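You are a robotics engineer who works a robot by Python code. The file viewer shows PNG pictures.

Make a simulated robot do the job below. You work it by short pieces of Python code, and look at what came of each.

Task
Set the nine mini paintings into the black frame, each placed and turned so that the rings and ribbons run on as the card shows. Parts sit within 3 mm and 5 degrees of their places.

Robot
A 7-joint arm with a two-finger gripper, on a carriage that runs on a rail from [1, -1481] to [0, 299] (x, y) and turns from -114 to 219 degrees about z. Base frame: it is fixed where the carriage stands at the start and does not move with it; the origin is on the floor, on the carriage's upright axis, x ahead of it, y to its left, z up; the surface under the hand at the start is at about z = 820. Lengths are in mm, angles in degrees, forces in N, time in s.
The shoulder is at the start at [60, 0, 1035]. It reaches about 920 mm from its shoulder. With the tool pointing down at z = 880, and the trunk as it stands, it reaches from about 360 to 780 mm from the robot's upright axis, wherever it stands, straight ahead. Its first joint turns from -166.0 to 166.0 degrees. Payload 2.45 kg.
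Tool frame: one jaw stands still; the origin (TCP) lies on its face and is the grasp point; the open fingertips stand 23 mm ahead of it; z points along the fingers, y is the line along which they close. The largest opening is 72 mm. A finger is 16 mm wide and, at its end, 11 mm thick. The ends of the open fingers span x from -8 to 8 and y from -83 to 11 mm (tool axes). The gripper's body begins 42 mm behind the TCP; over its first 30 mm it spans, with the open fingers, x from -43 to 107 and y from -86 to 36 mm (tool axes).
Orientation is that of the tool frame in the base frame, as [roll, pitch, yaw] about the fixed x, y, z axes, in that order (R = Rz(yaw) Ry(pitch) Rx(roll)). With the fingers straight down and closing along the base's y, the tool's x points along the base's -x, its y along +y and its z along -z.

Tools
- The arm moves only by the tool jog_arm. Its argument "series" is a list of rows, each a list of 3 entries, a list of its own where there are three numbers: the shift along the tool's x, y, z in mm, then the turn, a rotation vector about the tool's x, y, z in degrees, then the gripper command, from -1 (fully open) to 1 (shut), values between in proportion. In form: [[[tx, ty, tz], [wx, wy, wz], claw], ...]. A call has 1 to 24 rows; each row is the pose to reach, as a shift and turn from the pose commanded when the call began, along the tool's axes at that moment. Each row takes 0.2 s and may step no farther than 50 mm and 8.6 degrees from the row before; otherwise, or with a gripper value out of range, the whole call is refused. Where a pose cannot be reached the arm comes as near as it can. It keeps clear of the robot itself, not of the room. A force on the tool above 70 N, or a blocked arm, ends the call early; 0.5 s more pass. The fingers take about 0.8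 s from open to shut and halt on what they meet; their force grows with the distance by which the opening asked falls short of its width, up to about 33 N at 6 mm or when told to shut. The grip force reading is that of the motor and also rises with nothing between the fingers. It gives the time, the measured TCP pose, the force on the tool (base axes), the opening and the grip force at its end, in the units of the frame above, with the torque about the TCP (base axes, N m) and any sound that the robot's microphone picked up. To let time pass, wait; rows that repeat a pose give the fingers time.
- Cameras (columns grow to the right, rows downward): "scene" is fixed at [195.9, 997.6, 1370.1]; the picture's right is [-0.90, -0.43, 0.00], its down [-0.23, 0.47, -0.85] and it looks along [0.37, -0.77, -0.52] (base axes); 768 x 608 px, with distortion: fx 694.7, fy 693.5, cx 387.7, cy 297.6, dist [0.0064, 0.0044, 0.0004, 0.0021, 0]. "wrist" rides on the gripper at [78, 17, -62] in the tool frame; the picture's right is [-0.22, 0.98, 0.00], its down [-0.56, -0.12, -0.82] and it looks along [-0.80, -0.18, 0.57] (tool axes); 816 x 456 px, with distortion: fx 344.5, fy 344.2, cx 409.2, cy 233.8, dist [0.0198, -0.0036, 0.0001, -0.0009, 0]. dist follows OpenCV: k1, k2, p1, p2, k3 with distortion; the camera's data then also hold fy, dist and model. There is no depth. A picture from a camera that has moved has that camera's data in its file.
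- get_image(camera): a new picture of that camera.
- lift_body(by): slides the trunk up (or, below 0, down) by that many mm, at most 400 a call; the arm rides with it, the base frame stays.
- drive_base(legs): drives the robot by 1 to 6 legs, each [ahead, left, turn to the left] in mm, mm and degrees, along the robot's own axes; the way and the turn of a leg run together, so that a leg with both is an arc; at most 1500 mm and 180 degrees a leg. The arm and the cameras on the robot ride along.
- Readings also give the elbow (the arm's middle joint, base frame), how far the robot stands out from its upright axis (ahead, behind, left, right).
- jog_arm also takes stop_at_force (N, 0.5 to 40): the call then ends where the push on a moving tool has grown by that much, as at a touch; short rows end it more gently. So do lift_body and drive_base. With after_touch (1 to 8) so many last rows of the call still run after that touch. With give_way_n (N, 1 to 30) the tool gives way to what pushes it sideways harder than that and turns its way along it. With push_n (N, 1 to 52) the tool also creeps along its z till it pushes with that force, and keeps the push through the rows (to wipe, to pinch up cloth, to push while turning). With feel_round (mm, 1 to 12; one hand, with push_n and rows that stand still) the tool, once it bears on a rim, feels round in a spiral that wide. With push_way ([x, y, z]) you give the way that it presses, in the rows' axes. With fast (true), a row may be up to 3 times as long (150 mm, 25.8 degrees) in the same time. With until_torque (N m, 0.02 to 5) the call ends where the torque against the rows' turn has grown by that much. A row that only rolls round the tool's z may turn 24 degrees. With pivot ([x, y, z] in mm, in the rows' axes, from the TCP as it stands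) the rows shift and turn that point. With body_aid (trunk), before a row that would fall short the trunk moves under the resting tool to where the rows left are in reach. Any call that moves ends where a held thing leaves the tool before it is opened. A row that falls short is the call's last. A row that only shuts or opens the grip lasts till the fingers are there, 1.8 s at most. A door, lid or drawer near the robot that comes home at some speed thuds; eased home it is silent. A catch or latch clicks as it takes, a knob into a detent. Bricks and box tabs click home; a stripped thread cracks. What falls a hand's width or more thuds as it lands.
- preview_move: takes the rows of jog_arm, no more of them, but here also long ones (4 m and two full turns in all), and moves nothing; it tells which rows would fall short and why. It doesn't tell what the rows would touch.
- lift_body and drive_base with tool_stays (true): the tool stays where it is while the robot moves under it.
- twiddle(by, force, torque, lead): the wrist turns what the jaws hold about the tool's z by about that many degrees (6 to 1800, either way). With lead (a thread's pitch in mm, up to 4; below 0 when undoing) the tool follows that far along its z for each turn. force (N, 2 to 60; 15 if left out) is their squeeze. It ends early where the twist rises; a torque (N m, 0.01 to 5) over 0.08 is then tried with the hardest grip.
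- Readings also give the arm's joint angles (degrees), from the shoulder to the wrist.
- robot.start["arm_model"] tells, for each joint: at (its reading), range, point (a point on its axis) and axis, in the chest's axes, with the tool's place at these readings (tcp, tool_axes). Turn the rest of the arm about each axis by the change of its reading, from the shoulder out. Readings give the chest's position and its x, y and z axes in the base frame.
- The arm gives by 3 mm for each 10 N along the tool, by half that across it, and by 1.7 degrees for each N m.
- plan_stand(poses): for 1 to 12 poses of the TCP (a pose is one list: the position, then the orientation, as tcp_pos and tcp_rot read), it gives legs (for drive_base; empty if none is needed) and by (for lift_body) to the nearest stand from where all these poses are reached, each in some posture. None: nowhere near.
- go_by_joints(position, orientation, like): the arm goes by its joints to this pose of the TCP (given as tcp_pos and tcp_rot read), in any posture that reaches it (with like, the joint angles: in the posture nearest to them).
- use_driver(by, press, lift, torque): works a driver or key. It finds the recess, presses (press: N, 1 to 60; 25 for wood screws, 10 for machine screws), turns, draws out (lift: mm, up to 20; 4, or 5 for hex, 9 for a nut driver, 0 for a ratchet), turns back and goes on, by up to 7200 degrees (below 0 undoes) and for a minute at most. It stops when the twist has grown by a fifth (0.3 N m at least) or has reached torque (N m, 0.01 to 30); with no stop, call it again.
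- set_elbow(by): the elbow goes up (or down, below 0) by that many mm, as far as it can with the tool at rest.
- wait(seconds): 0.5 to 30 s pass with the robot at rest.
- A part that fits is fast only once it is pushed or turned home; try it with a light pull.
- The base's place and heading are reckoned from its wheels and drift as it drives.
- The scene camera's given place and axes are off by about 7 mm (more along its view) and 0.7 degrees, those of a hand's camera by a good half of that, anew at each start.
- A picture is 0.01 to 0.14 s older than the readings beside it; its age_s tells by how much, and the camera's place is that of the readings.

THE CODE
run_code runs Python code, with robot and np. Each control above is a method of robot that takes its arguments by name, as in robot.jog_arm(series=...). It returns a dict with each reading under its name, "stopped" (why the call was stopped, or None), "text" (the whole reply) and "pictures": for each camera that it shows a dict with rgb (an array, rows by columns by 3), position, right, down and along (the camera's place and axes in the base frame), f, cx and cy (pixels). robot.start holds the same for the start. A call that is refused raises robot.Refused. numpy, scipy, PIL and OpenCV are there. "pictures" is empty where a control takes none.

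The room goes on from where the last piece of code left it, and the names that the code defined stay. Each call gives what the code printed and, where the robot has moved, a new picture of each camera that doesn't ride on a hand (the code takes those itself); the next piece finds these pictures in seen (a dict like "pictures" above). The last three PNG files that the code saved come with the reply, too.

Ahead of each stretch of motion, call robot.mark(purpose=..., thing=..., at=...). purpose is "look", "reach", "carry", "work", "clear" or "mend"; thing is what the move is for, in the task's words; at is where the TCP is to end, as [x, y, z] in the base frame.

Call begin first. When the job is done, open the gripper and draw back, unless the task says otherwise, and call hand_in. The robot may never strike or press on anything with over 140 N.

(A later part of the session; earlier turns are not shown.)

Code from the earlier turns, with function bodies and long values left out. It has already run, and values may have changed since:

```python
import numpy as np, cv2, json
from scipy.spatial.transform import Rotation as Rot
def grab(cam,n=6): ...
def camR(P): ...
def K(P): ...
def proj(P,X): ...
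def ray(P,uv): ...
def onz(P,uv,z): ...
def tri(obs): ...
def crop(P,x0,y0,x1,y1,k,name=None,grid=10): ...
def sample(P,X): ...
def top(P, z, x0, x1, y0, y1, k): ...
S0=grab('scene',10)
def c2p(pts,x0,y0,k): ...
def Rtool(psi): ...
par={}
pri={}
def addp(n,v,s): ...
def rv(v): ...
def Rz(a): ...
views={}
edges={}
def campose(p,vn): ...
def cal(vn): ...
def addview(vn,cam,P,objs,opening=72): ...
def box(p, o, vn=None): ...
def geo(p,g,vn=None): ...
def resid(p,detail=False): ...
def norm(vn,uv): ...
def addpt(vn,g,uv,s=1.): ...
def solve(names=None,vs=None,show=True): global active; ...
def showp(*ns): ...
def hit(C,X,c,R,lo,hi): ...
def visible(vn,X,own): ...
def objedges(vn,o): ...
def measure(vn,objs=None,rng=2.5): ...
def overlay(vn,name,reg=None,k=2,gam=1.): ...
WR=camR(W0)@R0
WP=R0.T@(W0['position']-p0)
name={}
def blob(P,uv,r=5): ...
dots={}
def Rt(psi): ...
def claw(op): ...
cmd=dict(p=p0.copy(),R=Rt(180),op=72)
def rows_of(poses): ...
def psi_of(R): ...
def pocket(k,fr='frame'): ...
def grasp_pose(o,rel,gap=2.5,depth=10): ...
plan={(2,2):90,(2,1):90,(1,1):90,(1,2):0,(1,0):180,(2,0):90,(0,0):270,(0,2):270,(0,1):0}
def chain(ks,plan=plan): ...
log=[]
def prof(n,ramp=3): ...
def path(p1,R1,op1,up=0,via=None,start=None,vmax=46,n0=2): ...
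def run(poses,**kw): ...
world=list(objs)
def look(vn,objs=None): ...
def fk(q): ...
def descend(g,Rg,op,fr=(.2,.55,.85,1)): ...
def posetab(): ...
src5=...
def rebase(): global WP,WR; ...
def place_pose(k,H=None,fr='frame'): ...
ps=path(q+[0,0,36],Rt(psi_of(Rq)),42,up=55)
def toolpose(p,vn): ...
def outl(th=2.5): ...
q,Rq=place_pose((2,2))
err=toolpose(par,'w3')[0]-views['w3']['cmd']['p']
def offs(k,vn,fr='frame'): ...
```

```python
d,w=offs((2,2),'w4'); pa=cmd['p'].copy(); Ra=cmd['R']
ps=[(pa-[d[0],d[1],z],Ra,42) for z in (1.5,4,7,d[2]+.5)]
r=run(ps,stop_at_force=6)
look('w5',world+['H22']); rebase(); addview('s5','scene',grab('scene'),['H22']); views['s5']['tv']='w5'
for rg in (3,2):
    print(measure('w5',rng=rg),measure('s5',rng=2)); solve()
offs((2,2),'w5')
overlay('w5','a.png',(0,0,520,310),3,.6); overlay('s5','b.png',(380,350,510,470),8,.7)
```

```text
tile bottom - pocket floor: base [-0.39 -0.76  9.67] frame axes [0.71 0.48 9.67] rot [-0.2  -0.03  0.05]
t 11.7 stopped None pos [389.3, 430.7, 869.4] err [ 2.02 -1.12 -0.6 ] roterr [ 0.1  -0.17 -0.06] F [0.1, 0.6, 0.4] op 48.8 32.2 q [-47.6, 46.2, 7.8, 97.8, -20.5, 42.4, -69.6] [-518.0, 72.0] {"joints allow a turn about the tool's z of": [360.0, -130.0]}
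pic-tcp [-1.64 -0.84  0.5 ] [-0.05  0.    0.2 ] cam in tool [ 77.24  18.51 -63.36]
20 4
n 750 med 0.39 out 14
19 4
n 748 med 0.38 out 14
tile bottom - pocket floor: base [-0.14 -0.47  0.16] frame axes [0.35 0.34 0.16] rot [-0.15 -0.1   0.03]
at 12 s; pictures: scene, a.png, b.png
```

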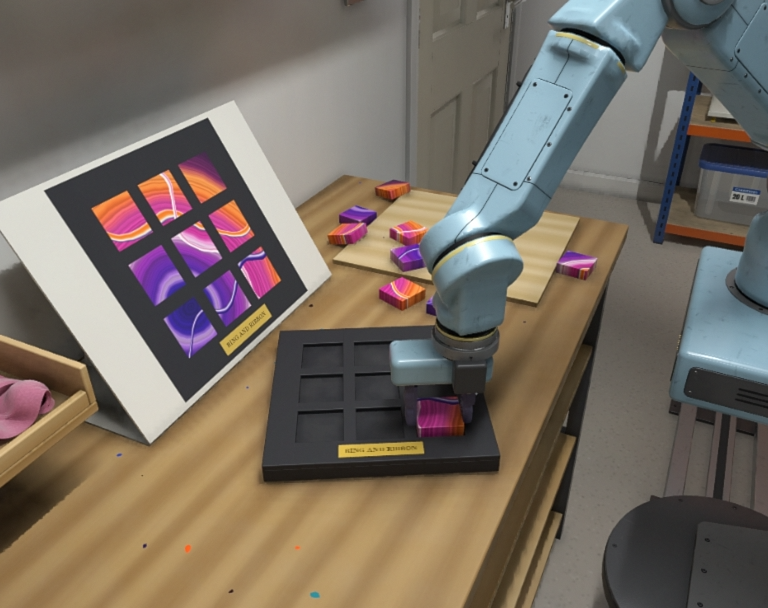

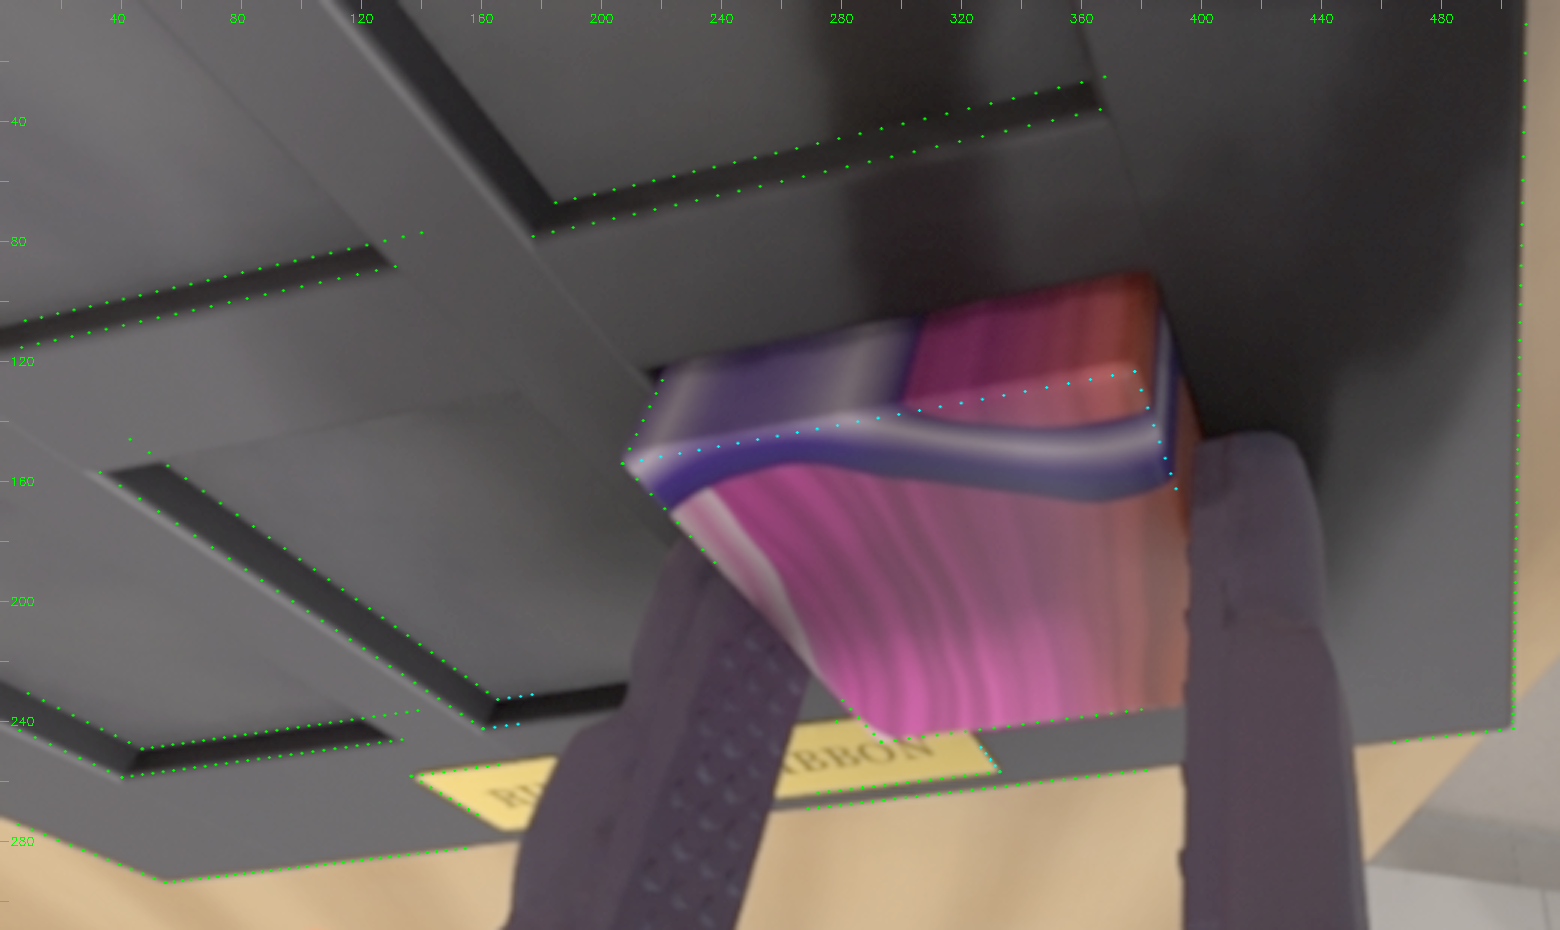

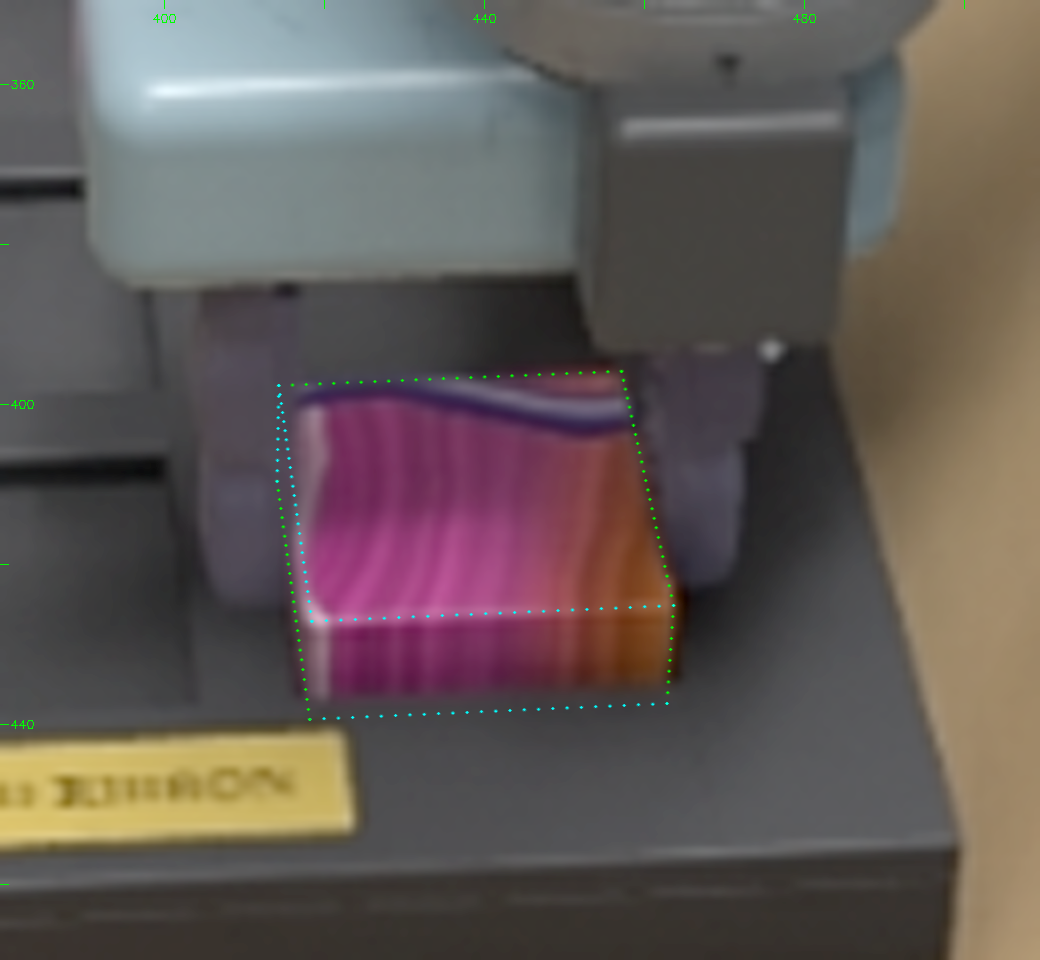

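```python
for k_ in [k for k in edges if k[0]=='s5']: del edges[k_]
src6=r'''
def release(k,op=58,h=28):
    pa,Ra=cmd['p'].copy(),cmd['R']; pb=pa+Ra[:,1]*1.0
    robot.mark(purpose='clear',thing=what[k],at=(pb+[0,0,h]).round(1).tolist())
    r=run([(pa,Ra,op),(pb+[0,0,1],Ra,op),(pb+[0,0,.4*h],Ra,op),(pb+[0,0,h],Ra,op)])
    n='FP%d%d'%k; c=pocket(k); addp(n,[c[0],c[1],par['frame'][2],c[2]+par['ts'][1],0,0],[3,3,3,3,3,3]); world.append(n)
def reach(k,g,Rg,op=62,via=None,hov=36):
    t=g+[0,0,hov]; m=(cmd['p']+t)/2 if via is None else np.r_[via,0.]; m[2]=max(cmd['p'][2],t[2])+min(70,.25*np.linalg.norm(t-cmd['p']))
    ps=path(t,Rg,op,via=m); print('rows',len(ps))
    pv=robot.preview_move(series=rows_of(ps))['text']; assert 'every row' in pv,pv
    robot.mark(purpose='reach',thing=what[k],at=g.round(1).tolist())
    return run(ps)
def refit(vn,held=None,rgs=(4,2)):
    look(vn,world+([held] if held else [])); rebase()
    for rg in rgs: measure(vn,rng=rg); solve(show=rg==rgs[-1])
what={(r_,c_):'mini painting for the %s place'%(['top','middle','bottom'][r_]+' '+['left','middle','right'][c_]).replace('middle middle','centre') for r_ in range(3) for c_ in range(3)}
'''
exec(src6)
release((2,2))
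g,Rg=grasp_pose('B21',90); reach((2,1),g,Rg)
refit('w6'); showp('wc','zt','B21','e_w6'); overlay('w6','a.png')
```

```text
t 13.6 stopped None pos [385.4, 431.5, 897.5] err [-1.    0.17 -0.5 ] roterr [ 0.1  -0.17  0.04] F [-0.8, -0.5, -0.7] op 57.6 0.0 q [-47.2, 43.3, 8.4, 97.7, -21.1, 45.9, -70.9] [-518.0, 72.0] {"joints allow a turn about the tool's z of": [360.0, -130.0]}
rows 21
t 18.3 stopped None pos [619.1, 113.0, 895.6] err [ 0.3  -0.92  0.34] roterr [ 0.13  0.15 -0.16] F [0.3, 0.3, -0.3] op 61.7 0.1 q [-31.2, 50.7, -32.0, 90.3, 17.9, 57.2, 11.7] [-518.0, 72.0] {"joints allow a turn about the tool's z of": [240.0, -240.0]}
pic-tcp [-1.07  1.95 -0.46] [0.03 0.   0.06] cam in tool [ 79.58  17.74 -62.42]
n 782 med 0.38 out 13
wc [ 0.94  2.55  1.94 -0.12 -0.19 -0.3 ] +- [0.28 0.24 0.43 0.03 0.04 0.06]
zt [819.71] +- [0.5]
B21 [601.1   93.08  49.25] +- [0.3  0.33 0.18]
e_w6 [ 0.07  0.2   0.3   0.01 -0.05 -0.03] +- [0.27 0.27 0.21 0.05 0.05 0.05]
at 18 s; pictures: scene, a.png
```

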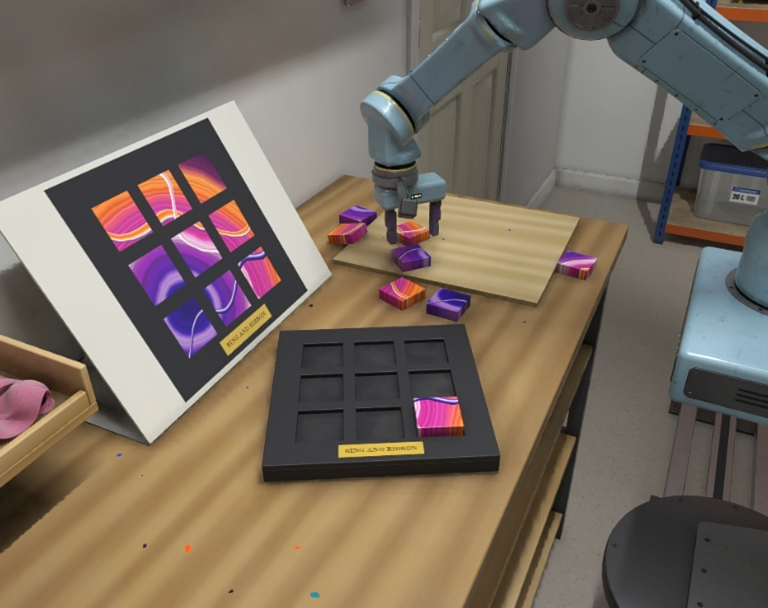

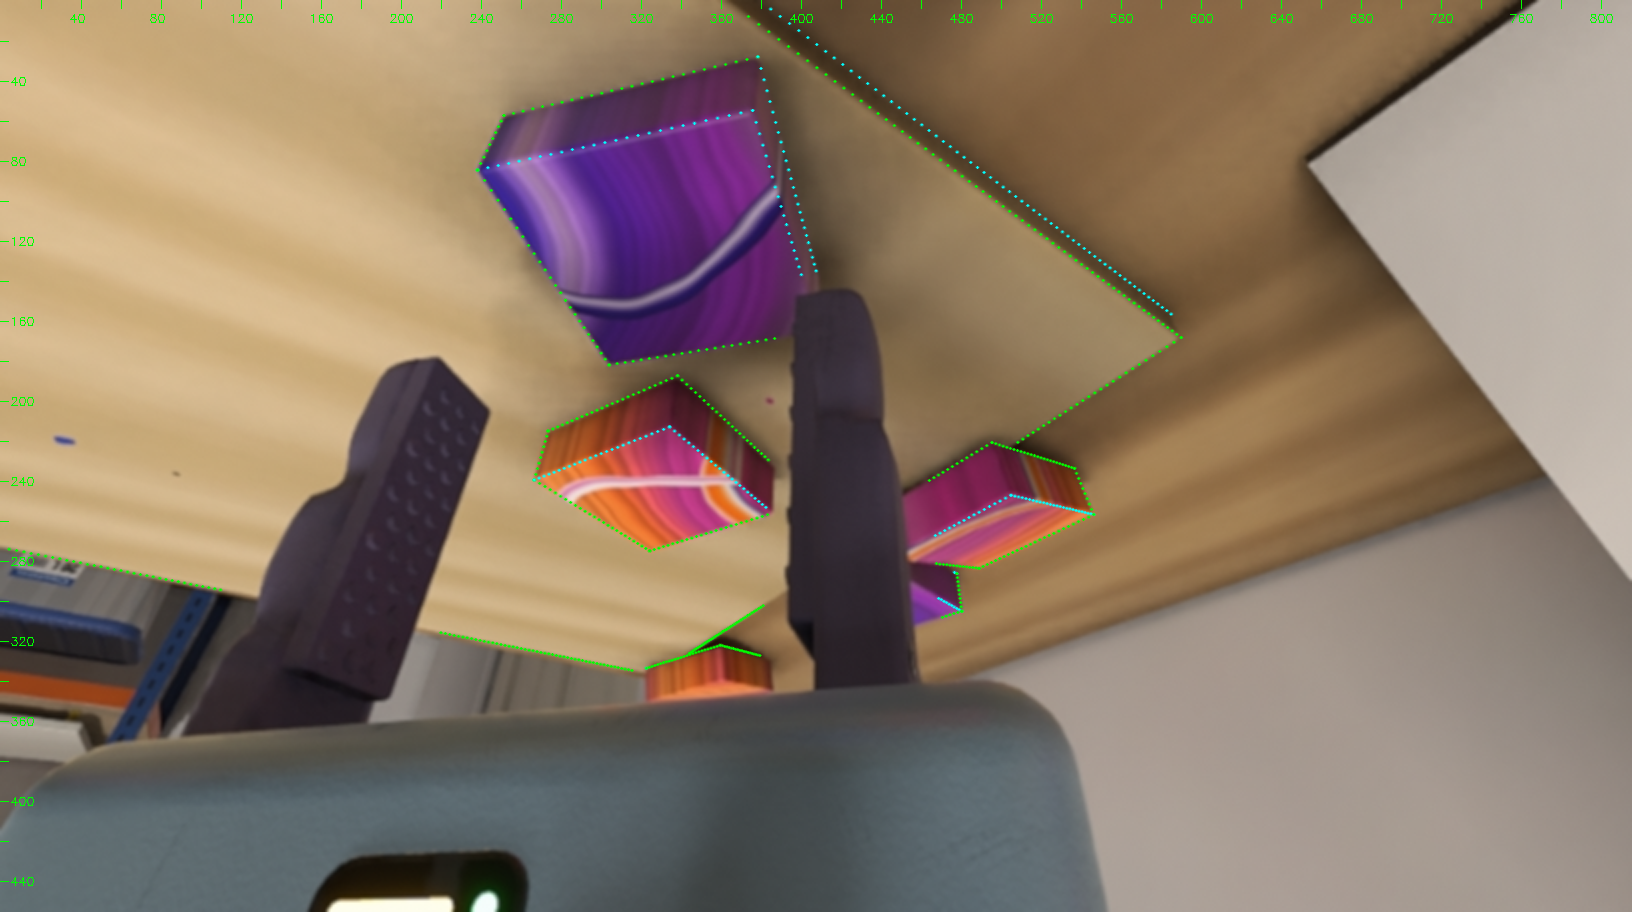

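```python
src7=r'''
def grip(k,g,Rg,op=62):
    o=name[k]; c,R,hs,h=box(par,o)
    r=run(descend(g,Rg,op,fr=(.2,.55,.85,.97,1))+[(g,Rg,42)])
    assert not r['stopped'] and 47<r['opening']<51
    world.remove(o); t=Rg.T@(c-g); a=-plan[k]
    w=Rot.from_matrix(Rg.T@R@(np.diag([1,-1,-1.])@Rz(a)).T).as_rotvec(degrees=True)
    addp('H%d%d'%k,[t[0],-24.5,a,t[2],0,w[1]],[2,.4,1,1,.3,1])
def carry_path(q,Rq,via=None,zc=915,low=10):
    pa,Ra=cmd['p'],cmd['R']; w=Rot.from_matrix(Rq@Ra.T).as_rotvec(degrees=True); e=q+[0,0,low]
    m=(pa+e)/2 if via is None else np.r_[via,0]
    for n in range(5,60):
        s=np.r_[0,0,prof(n,2),1,1]; N=len(s)
        Pp=(1-s[:,None])**2*pa+2*(s*(1-s))[:,None]*m+s[:,None]**2*e
        Pp[:,2]=zc-(zc-pa[2])*(1-np.r_[.15,.45,.78,.95,np.ones(N-4)])-(zc-e[2])*np.r_[np.zeros(N-4),.08,.35,.78,1]
        if np.linalg.norm(np.diff(np.r_[[pa],Pp],axis=0),axis=1).max()<=47 and np.diff(np.r_[0,s]).max()*np.linalg.norm(w)<=8.55: break
    return [(Pp[i],rv(w*s[i])@Ra,42) for i in range(N)]
def carry(k,via=None,level=True,**kw):
    q,Rq=place_pose(k)
    if level: Rq=Rt(psi_of(Rq))
    ps=carry_path(q+[0,0,.5],Rq,via,**kw); print('rows',len(ps),q,psi_of(Rq))
    pv=robot.preview_move(series=rows_of(ps[-24:]))['text']; assert 'every row' in pv,pv
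    robot.mark(purpose='carry',thing=what[k],at=q.round(1).tolist())
    if len(ps)>24:
        n=max(2,len(ps)-24); r=run(ps[:n]); assert not r['stopped']; ps=ps[n:]
    return run(ps)
def insert(k,vn,fr='frame'):
    d,w=offs(k,vn,fr); pa=cmd['p'].copy(); Ra=cmd['R']; b=par['H%d%d'%k]; o=np.array([b[0],b[1],b[3]+18])
    R=Rz(-w[2])@Ra; pa=pa+Ra@o-R@o
    return run([(pa-[d[0],d[1],z],R,42) for z in (1.5,4,7,d[2]+1.)],stop_at_force=7)
'''
exec(src7)
g,Rg=grasp_pose('B21',90,gap=2.3,depth=9.7); grip((2,1),g,Rg)
refit('w7','H21'); showp('H21')
carry((2,1))
refit('w8','H21'); offs((2,1),'w8'); showp('frame','H21','e_w8')
overlay('w8','a.png',(0,0,640,310),2.5,.6); crop(grab('scene'),320,340,480,470,7,'b.png');
```

```text
t 20.4 stopped None pos [619.1, 113.6, 859.2] err [ 0.46  0.16 -0.28] roterr [0.2  0.23 0.05] F [-0.4, -0.1, -0.6] op 48.8 32.6 q [-30.0, 53.9, -30.1, 90.6, 21.0, 52.9, 11.5] [-518.0, 72.0] {"joints allow a turn about the tool's z of": [240.0, -240.0]}
pic-tcp [-1.26  0.44  0.11] [-0.05  0.06  0.01] cam in tool [ 78.92  16.69 -62.89]
n 814 med 0.38 out 14
H21 [  0.08 -24.79 -90.14  13.06  -0.06  -0.05] +- [0.3  0.28 0.24 0.42 0.23 0.3 ]
rows 25 [445.15 462.76 870.35] 299.2911545201386
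t 21.2 stopped None pos [618.4, 114.2, 884.0] err [-0.24  0.76 -0.46] roterr [0.27 0.16 0.15] F [-0.4, 0.3, -0.9] op 48.8 31.9 q [-30.6, 51.5, -31.1, 90.4, 18.6, 55.7, 11.8] [-518.0, 72.0] {"joints allow a turn about the tool's z of": [240.0, -240.0]}
t 26.1 stopped None pos [444.7, 463.2, 879.5] err [-0.45  0.44 -1.35] roterr [-0.1   0.17 -0.09] F [-1.0, 0.6, -0.3] op 48.8 32.3 q [-45.7, 51.7, 7.7, 82.2, -22.7, 54.6, -77.5] [-518.0, 72.0] {"joints allow a turn about the tool's z of": [350.0, -110.0]}
pic-tcp [-0.3   0.03  1.55] [-0.   -0.01  0.07] cam in tool [ 77.65  17.27 -64.34]
n 862 med 0.38 out 15
tile bottom - pocket floor: base [-0.56 -0.99 10.45] frame axes [ 0.97  0.59 10.45] rot [-0.15  0.15 -0.04]
frame [499.16 417.44 209.15] +- [0.24 0.3  0.06]
H21 [  0.42 -24.43 -90.07  12.73  -0.05   0.04] +- [0.28 0.21 0.16 0.39 0.21 0.17]
e_w8 [ 0.   -0.33 -0.02  0.   -0.04 -0.03] +- [0.19 0.18 0.16 0.05 0.04 0.04]
at 26 s; pictures: scene, a.png, b.png
```

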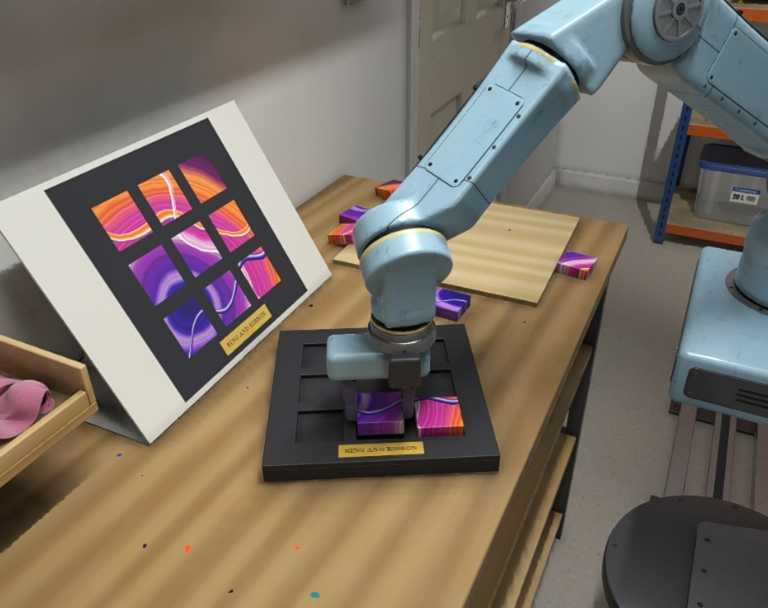

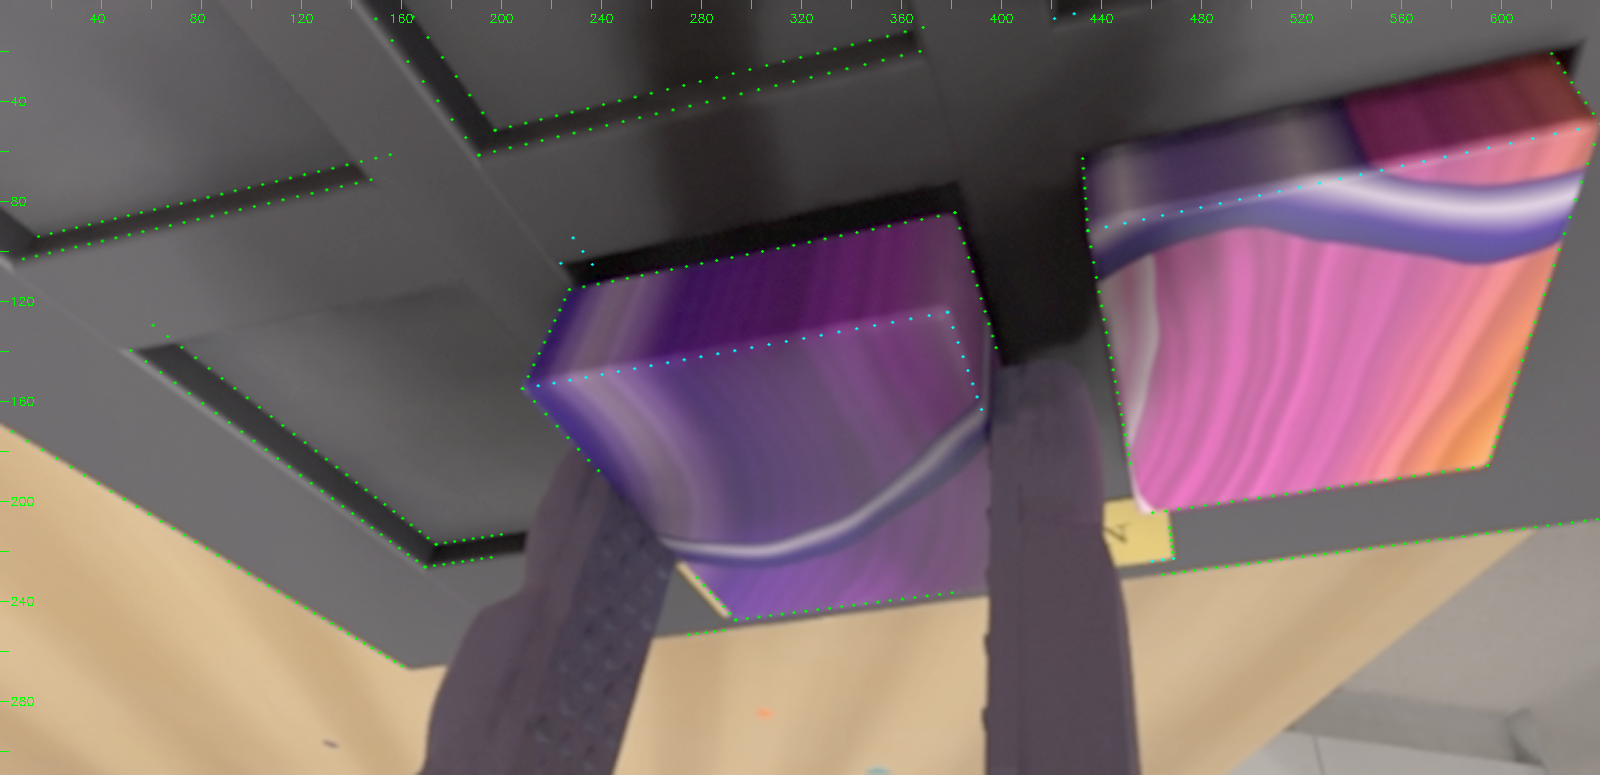

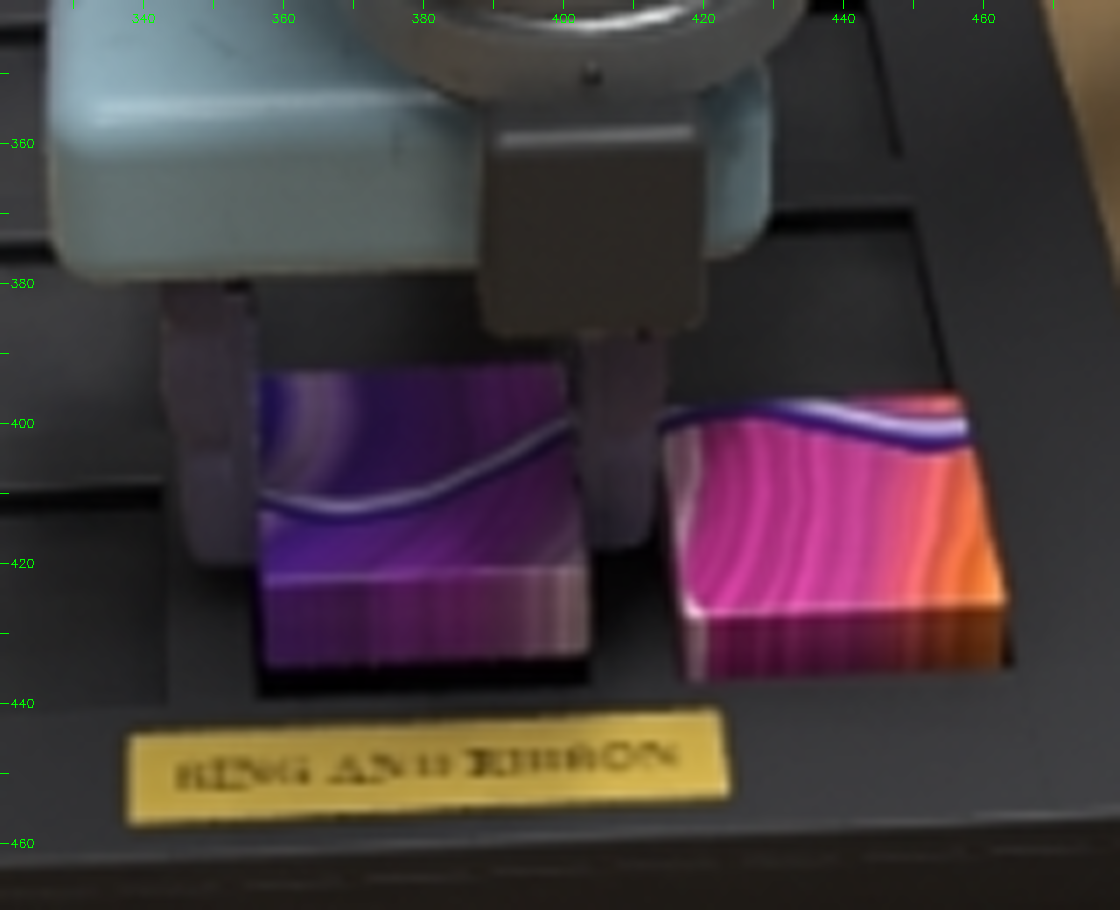

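```python
r=insert((2,1),'w8')
refit('w9','H21'); offs((2,1),'w9'); showp('FP22'); print(pocket((2,2)))
overlay('w9','a.png',(0,0,640,310),2,.6)
```

```text
tile bottom - pocket floor: base [-0.56 -0.99 10.45] frame axes [ 0.97  0.59 10.45] rot [-0.15  0.15 -0.04]
t 27.2 stopped None pos [445.5, 463.0, 869.7] err [-0.22 -0.73  0.3 ] roterr [-0.    0.   -0.23] F [-0.8, -0.1, 1.2] op 48.8 32.5 q [-45.8, 52.8, 7.6, 82.0, -22.6, 53.5, -77.0] [-518.0, 72.0] {"joints allow a turn about the tool's z of": [350.0, -110.0]}
pic-tcp [-0.63  1.42  1.19] [-0.11  0.02  0.04] cam in tool [ 76.12  16.84 -64.2 ]
n 902 med 0.37 out 15
tile bottom - pocket floor: base [0.23 0.67 0.33] frame axes [-0.53 -0.47  0.33] rot [-0.16 -0.07 -0.14]
FP22 [410.19 442.69 209.55 857.72  -0.74  -0.04] +- [0.25 0.3  0.13 0.41 0.17 0.21]
[409.26 442.76 839.42]
at 27 s; pictures: scene, a.png
```

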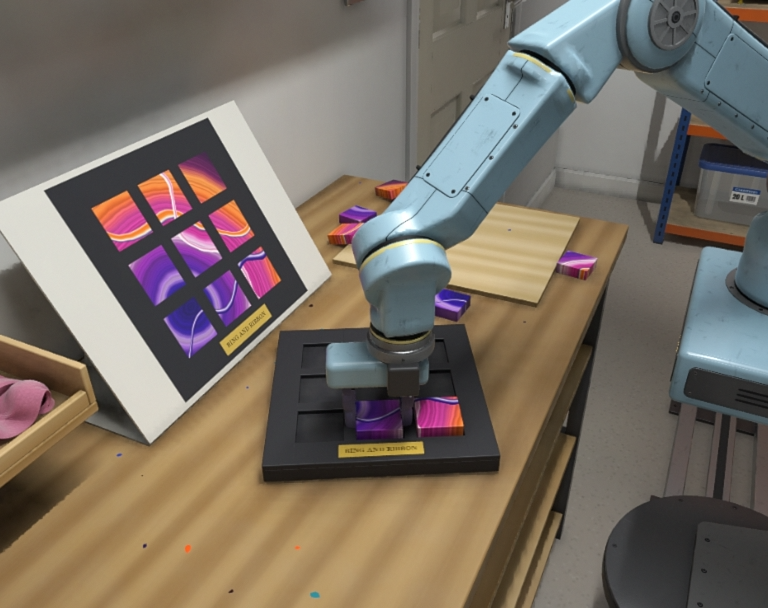

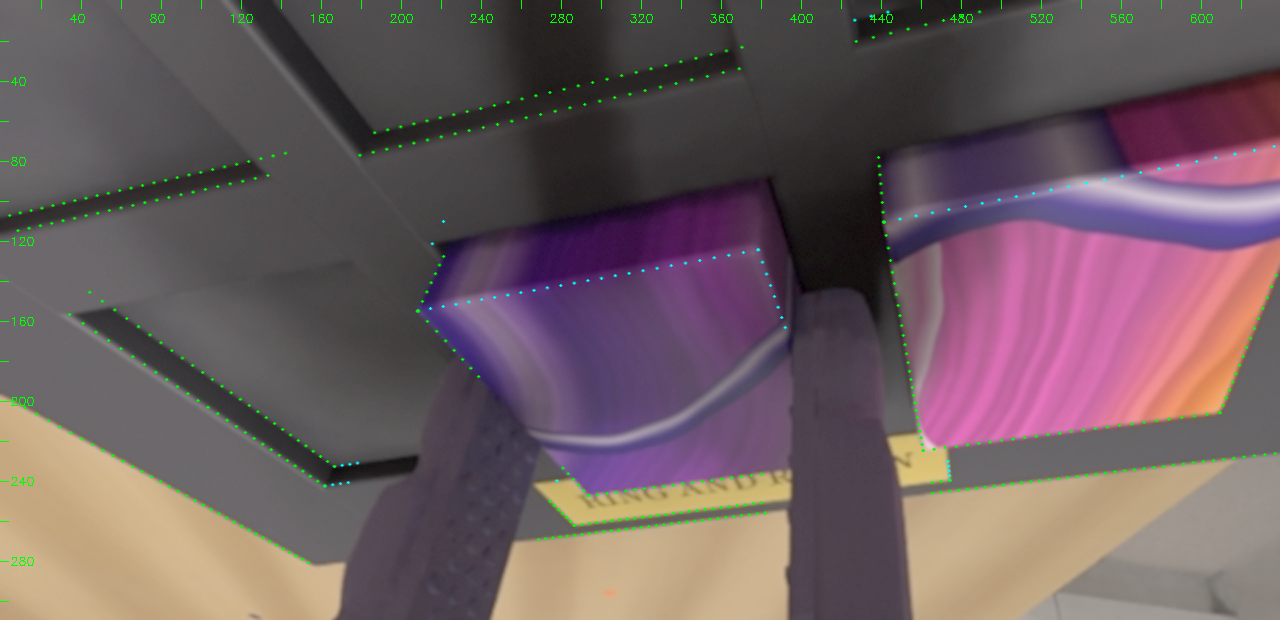

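```python
release((2,1))
g,Rg=grasp_pose('T11',90); reach((1,1),g,Rg)
refit('w10',rgs=(6,2.5)); showp('T11','e_w10'); overlay('w10','a.png')
```

```text
t 28.7 stopped None pos [445.8, 461.9, 898.0] err [ 0.95 -1.34  0.6 ] roterr [-0.    0.   -0.23] F [0.9, -0.1, -0.2] op 57.6 0.0 q [-45.6, 50.1, 8.0, 82.1, -23.3, 56.4, -78.1] [-518.0, 72.0] {"joints allow a turn about the tool's z of": [350.0, -110.0]}
rows 17
t 32.7 stopped None pos [358.3, 13.8, 886.6] err [-2.31 -1.37  0.4 ] roterr [ 0.1  -0.01  0.06] F [-0.5, -0.1, 0.2] op 61.7 0.0 q [-11.4, 26.6, -10.2, 145.1, 25.9, 11.5, -23.2] [-518.0, 72.0] {"joints allow a turn about the tool's z of": [320.0, -240.0]}
pic-tcp [ 0.5   3.17 -1.  ] [0.23 0.27 0.09] cam in tool [ 77.15  19.98 -62.47]
n 940 med 0.37 out 16
T11 [357.08 -12.03  83.06] +- [0.27 0.32 0.26]
e_w10 [-0.12  0.18  0.26 -0.03  0.04 -0.02] +- [0.26 0.25 0.18 0.04 0.05 0.04]
at 33 s; pictures: scene, a.png
```

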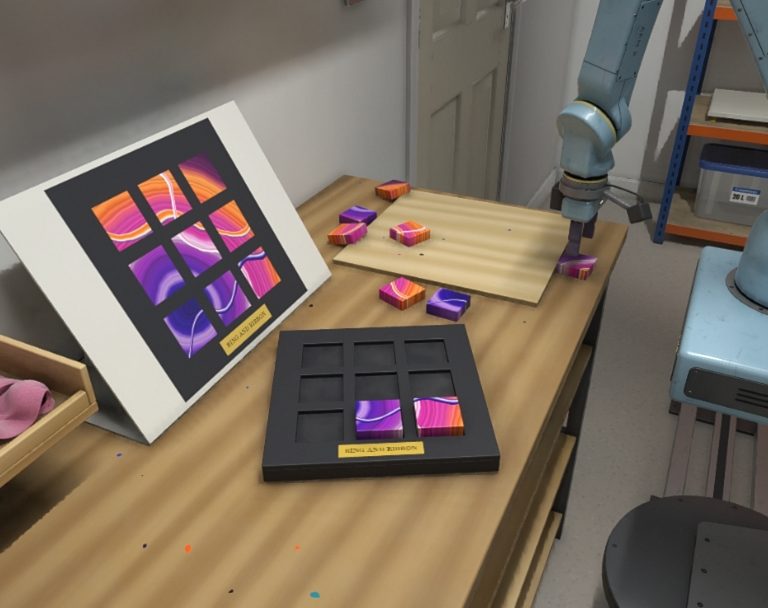

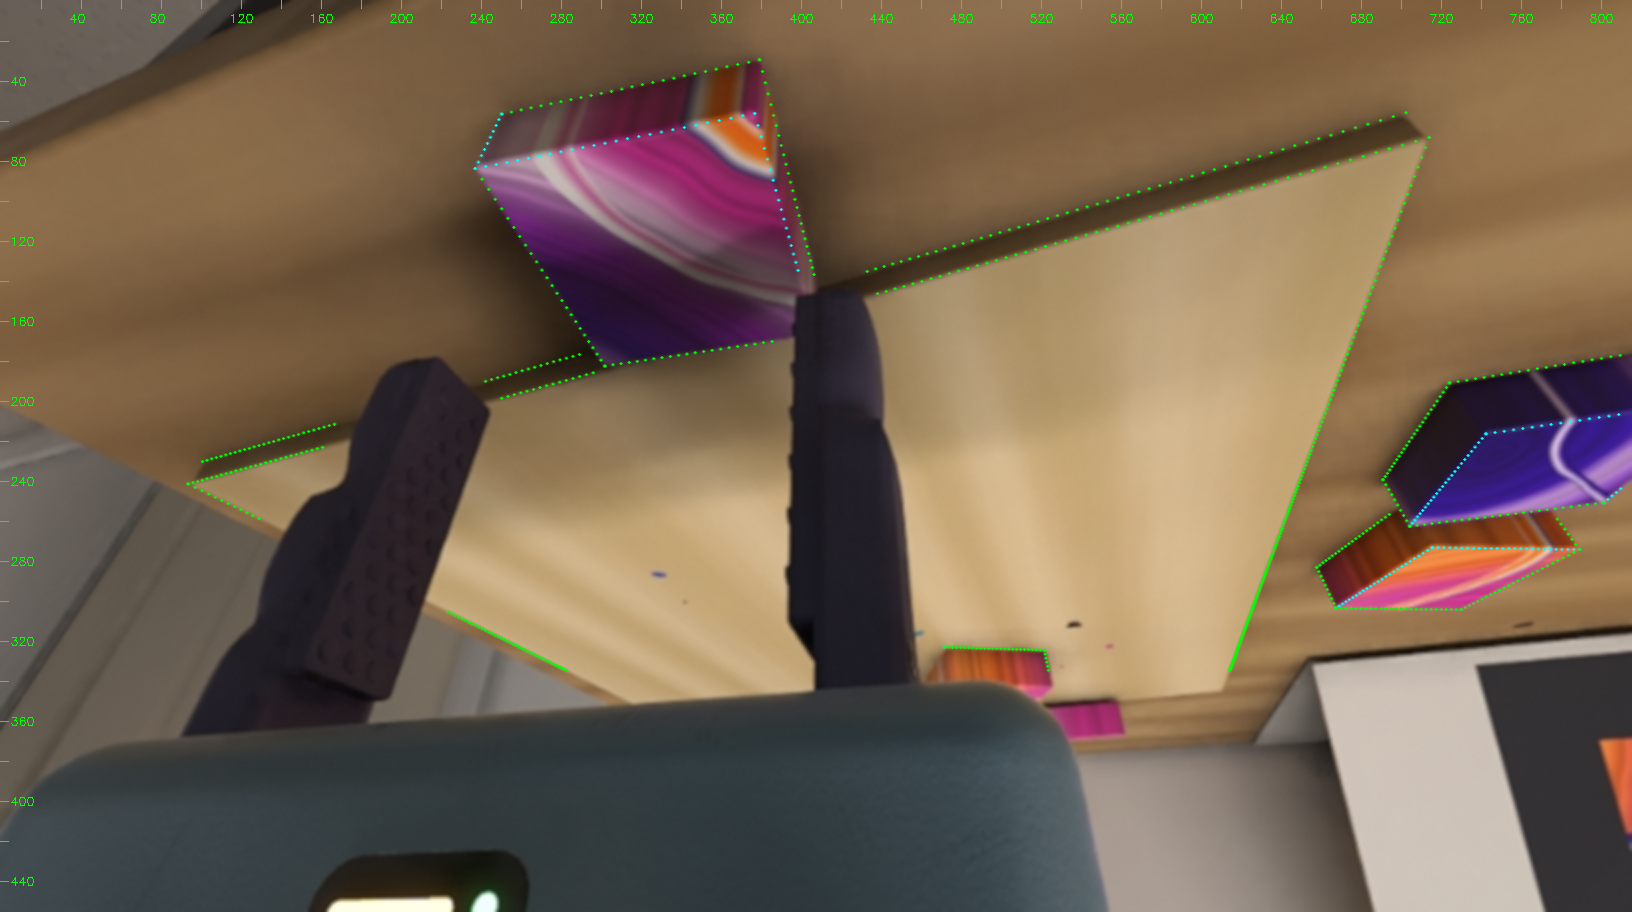

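```python
g,Rg=grasp_pose('T11',90,gap=2.3,depth=9.7)
pv=robot.preview_move(series=rows_of(descend(g,Rg,62)))['text']; print(pv); assert 'every row' in pv
grip((1,1),g,Rg)
refit('w11','H11'); showp('H11')
carry((1,1))
refit('w12','H11'); offs((1,1),'w12'); showp('frame','H11','e_w12')
overlay('w12','a.png',(0,0,640,310),2.5,.6); crop(grab('scene'),320,320,480,450,7,'b.png');
```

```text
every row is in reach
t 34.9 stopped None pos [359.7, 13.3, 850.0] err [-0.63 -1.37 -0.56] roterr [0.12 0.19 0.24] F [-0.3, -0.1, 0.1] op 48.7 33.1 q [-3.8, 33.2, -1.5, 145.3, 30.8, 2.2, -22.6] [-518.0, 72.0] {"joints allow a turn about the tool's z of": [260.0, -260.0]}
pic-tcp [ 0.25  1.43 -0.78] [-0.02  0.07 -0.03] cam in tool [ 77.53  18.82 -62.3 ]
n 966 med 0.38 out 16
H11 [ -0.07 -24.58 -90.04  12.65   0.23   0.48] +- [0.24 0.19 0.24 0.37 0.25 0.24]
rows 21 [477.62 405.39 869.69] 299.22520553121274
t 39.6 stopped None pos [478.1, 403.3, 880.5] err [ 0.48 -2.09  0.31] roterr [-0.14  0.04 -0.13] F [-0.4, 1.1, -1.1] op 48.7 32.5 q [-39.1, 49.4, 8.0, 87.5, -22.2, 51.1, -81.9] [-518.0, 72.0] {"joints allow a turn about the tool's z of": [360.0, -110.0]}
pic-tcp [-0.76  2.07  0.77] [0.02 0.2  0.13] cam in tool [ 75.7   16.66 -63.64]
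n 1030 med 0.39 out 21
tile bottom - pocket floor: base [ 0.93 -0.93 11.04] frame axes [-0.36  1.27 11.04] rot [-0.14 -0.16 -0.05]
frame [499.05 417.55 209.19] +- [0.21 0.24 0.05]
H11 [  0.15 -24.53 -89.99  12.5    0.16   0.17] +- [0.22 0.18 0.16 0.36 0.2  0.17]
e_w12 [ 0.33  0.14 -0.16  0.05 -0.06 -0.03] +- [0.16 0.15 0.13 0.04 0.03 0.04]
at 40 s; pictures: scene, a.png, b.png
```

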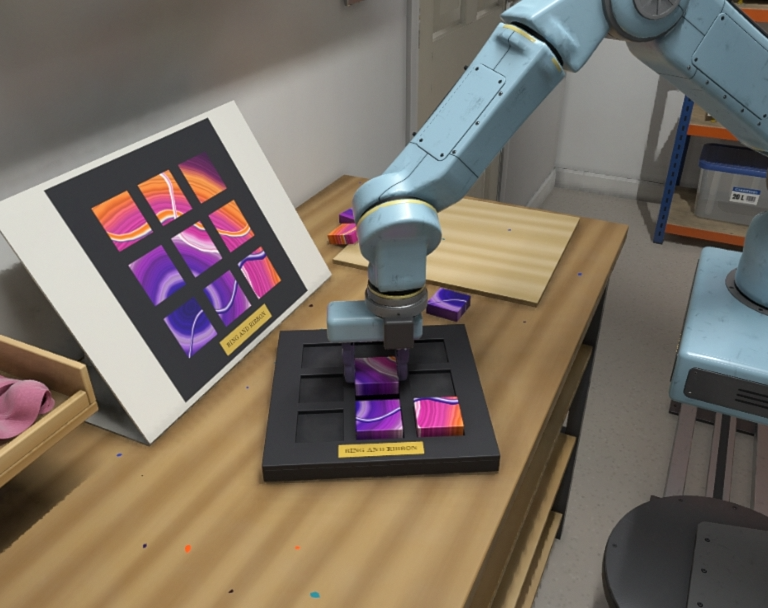

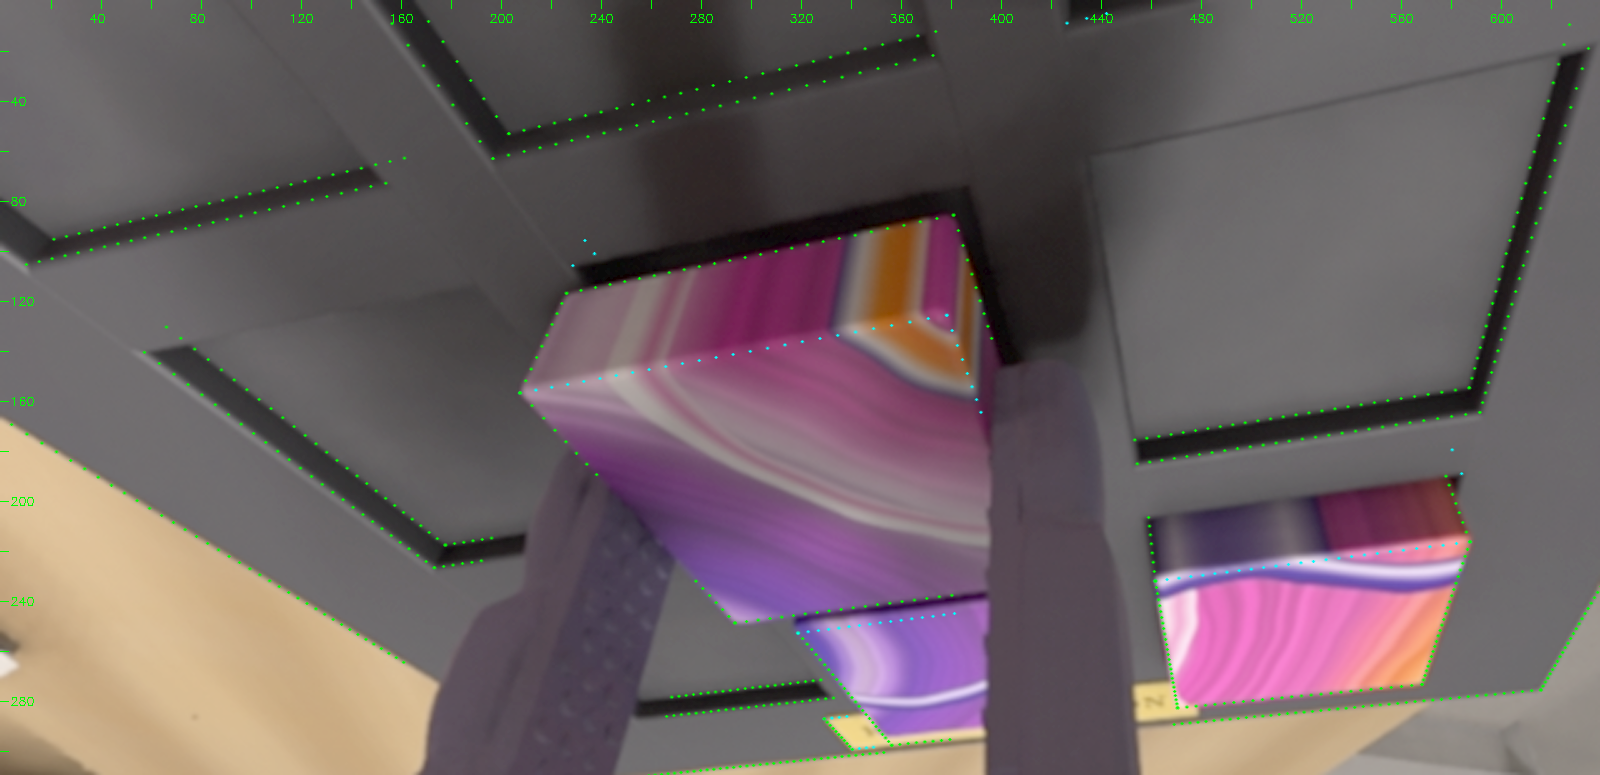

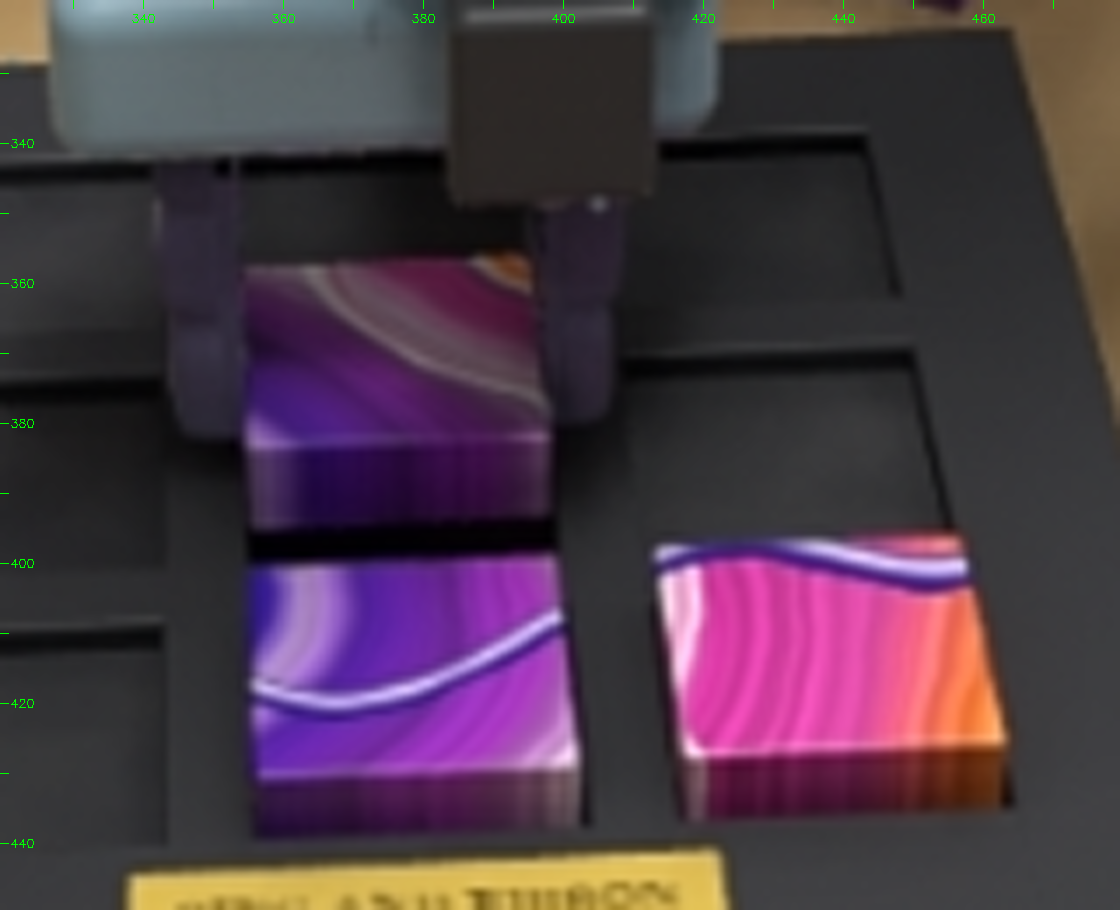

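```python
def insert(k,vn,fr='frame',gain=.75):
    d,w=offs(k,vn,fr); pa=cmd['p'].copy(); Ra=cmd['R']; b=par['H%d%d'%k]; o=np.array([b[0],b[1],b[3]+18])
    R=Rz(-w[2])@Ra; pa=pa+Ra@o-R@o
    return run([(pa-[gain*d[0],gain*d[1],z],R,42) for z in (1.5,4,7,d[2]+1.)],stop_at_force=7)
def seated(k,vn):
    refit(vn,'H%d%d'%k); d,w=offs(k,vn); overlay(vn,'c.png',(0,0,640,310),1.5,.6)
    return d[2]<1.2 and not log[-1]['stopped']
insert((1,1),'w12')
assert seated((1,1),'w13')
release((1,1))
g,Rg=grasp_pose('T12',0); reach((1,2),g,Rg,hov=42)
refit('w14',rgs=(6,2.5)); showp('T12','e_w14'); overlay('w14','a.png')
```

```text
tile bottom - pocket floor: base [ 0.93 -0.93 11.04] frame axes [-0.36  1.27 11.04] rot [-0.14 -0.16 -0.05]
t 40.7 stopped None pos [475.8, 404.4, 870.0] err [-1.14 -1.66  1.85] roterr [-0.09 -0.05 -0.18] F [-0.1, 0.1, 5.2] op 48.7 32.1 q [-39.3, 50.4, 7.9, 87.7, -22.1, 49.6, -81.0] [-518.0, 72.0] {"joints allow a turn about the tool's z of": [360.0, -110.0]}
pic-tcp [1.52 1.19 0.18] [ 0.12 -0.07  0.08] cam in tool [ 77.45  15.47 -63.06]
n 1088 med 0.4 out 24
tile bottom - pocket floor: base [-0.26 -0.28  0.4 ] frame axes [0.36 0.12 0.4 ] rot [ 0.01 -0.15 -0.01]
t 42.5 stopped None pos [476.0, 404.3, 896.6] err [-0.06 -1.27  0.45] roterr [-0.09 -0.05 -0.18] F [-0.2, 0.5, 0.5] op 57.6 0.2 q [-39.1, 47.7, 8.3, 87.6, -22.6, 52.8, -82.2] [-518.0, 72.0] {"joints allow a turn about the tool's z of": [360.0, -110.0]}
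rows 19
t 46.8 stopped None pos [581.2, 212.3, 891.4] err [-0.1  -0.32 -0.72] roterr [ 0.03  0.09 -0.26] F [0.2, 0.8, 0.7] op 61.4 0.0 q [-38.4, 48.7, -25.7, 92.2, 13.5, 53.0, 6.8] [-518.0, 72.0] {"joints allow a turn about the tool's z of": [250.0, -230.0]}
pic-tcp [-0.27  2.04 -0.21] [ 0.18 -0.11  0.05] cam in tool [ 78.67  18.85 -62.86]
n 1126 med 0.4 out 25
T12 [572.09 187.03 160.27] +- [0.22 0.22 0.21]
e_w14 [-0.03 -0.14  0.22  0.05  0.03  0.01] +- [0.21 0.21 0.21 0.04 0.05 0.04]
at 47 s; pictures: scene, c.png, a.png
```

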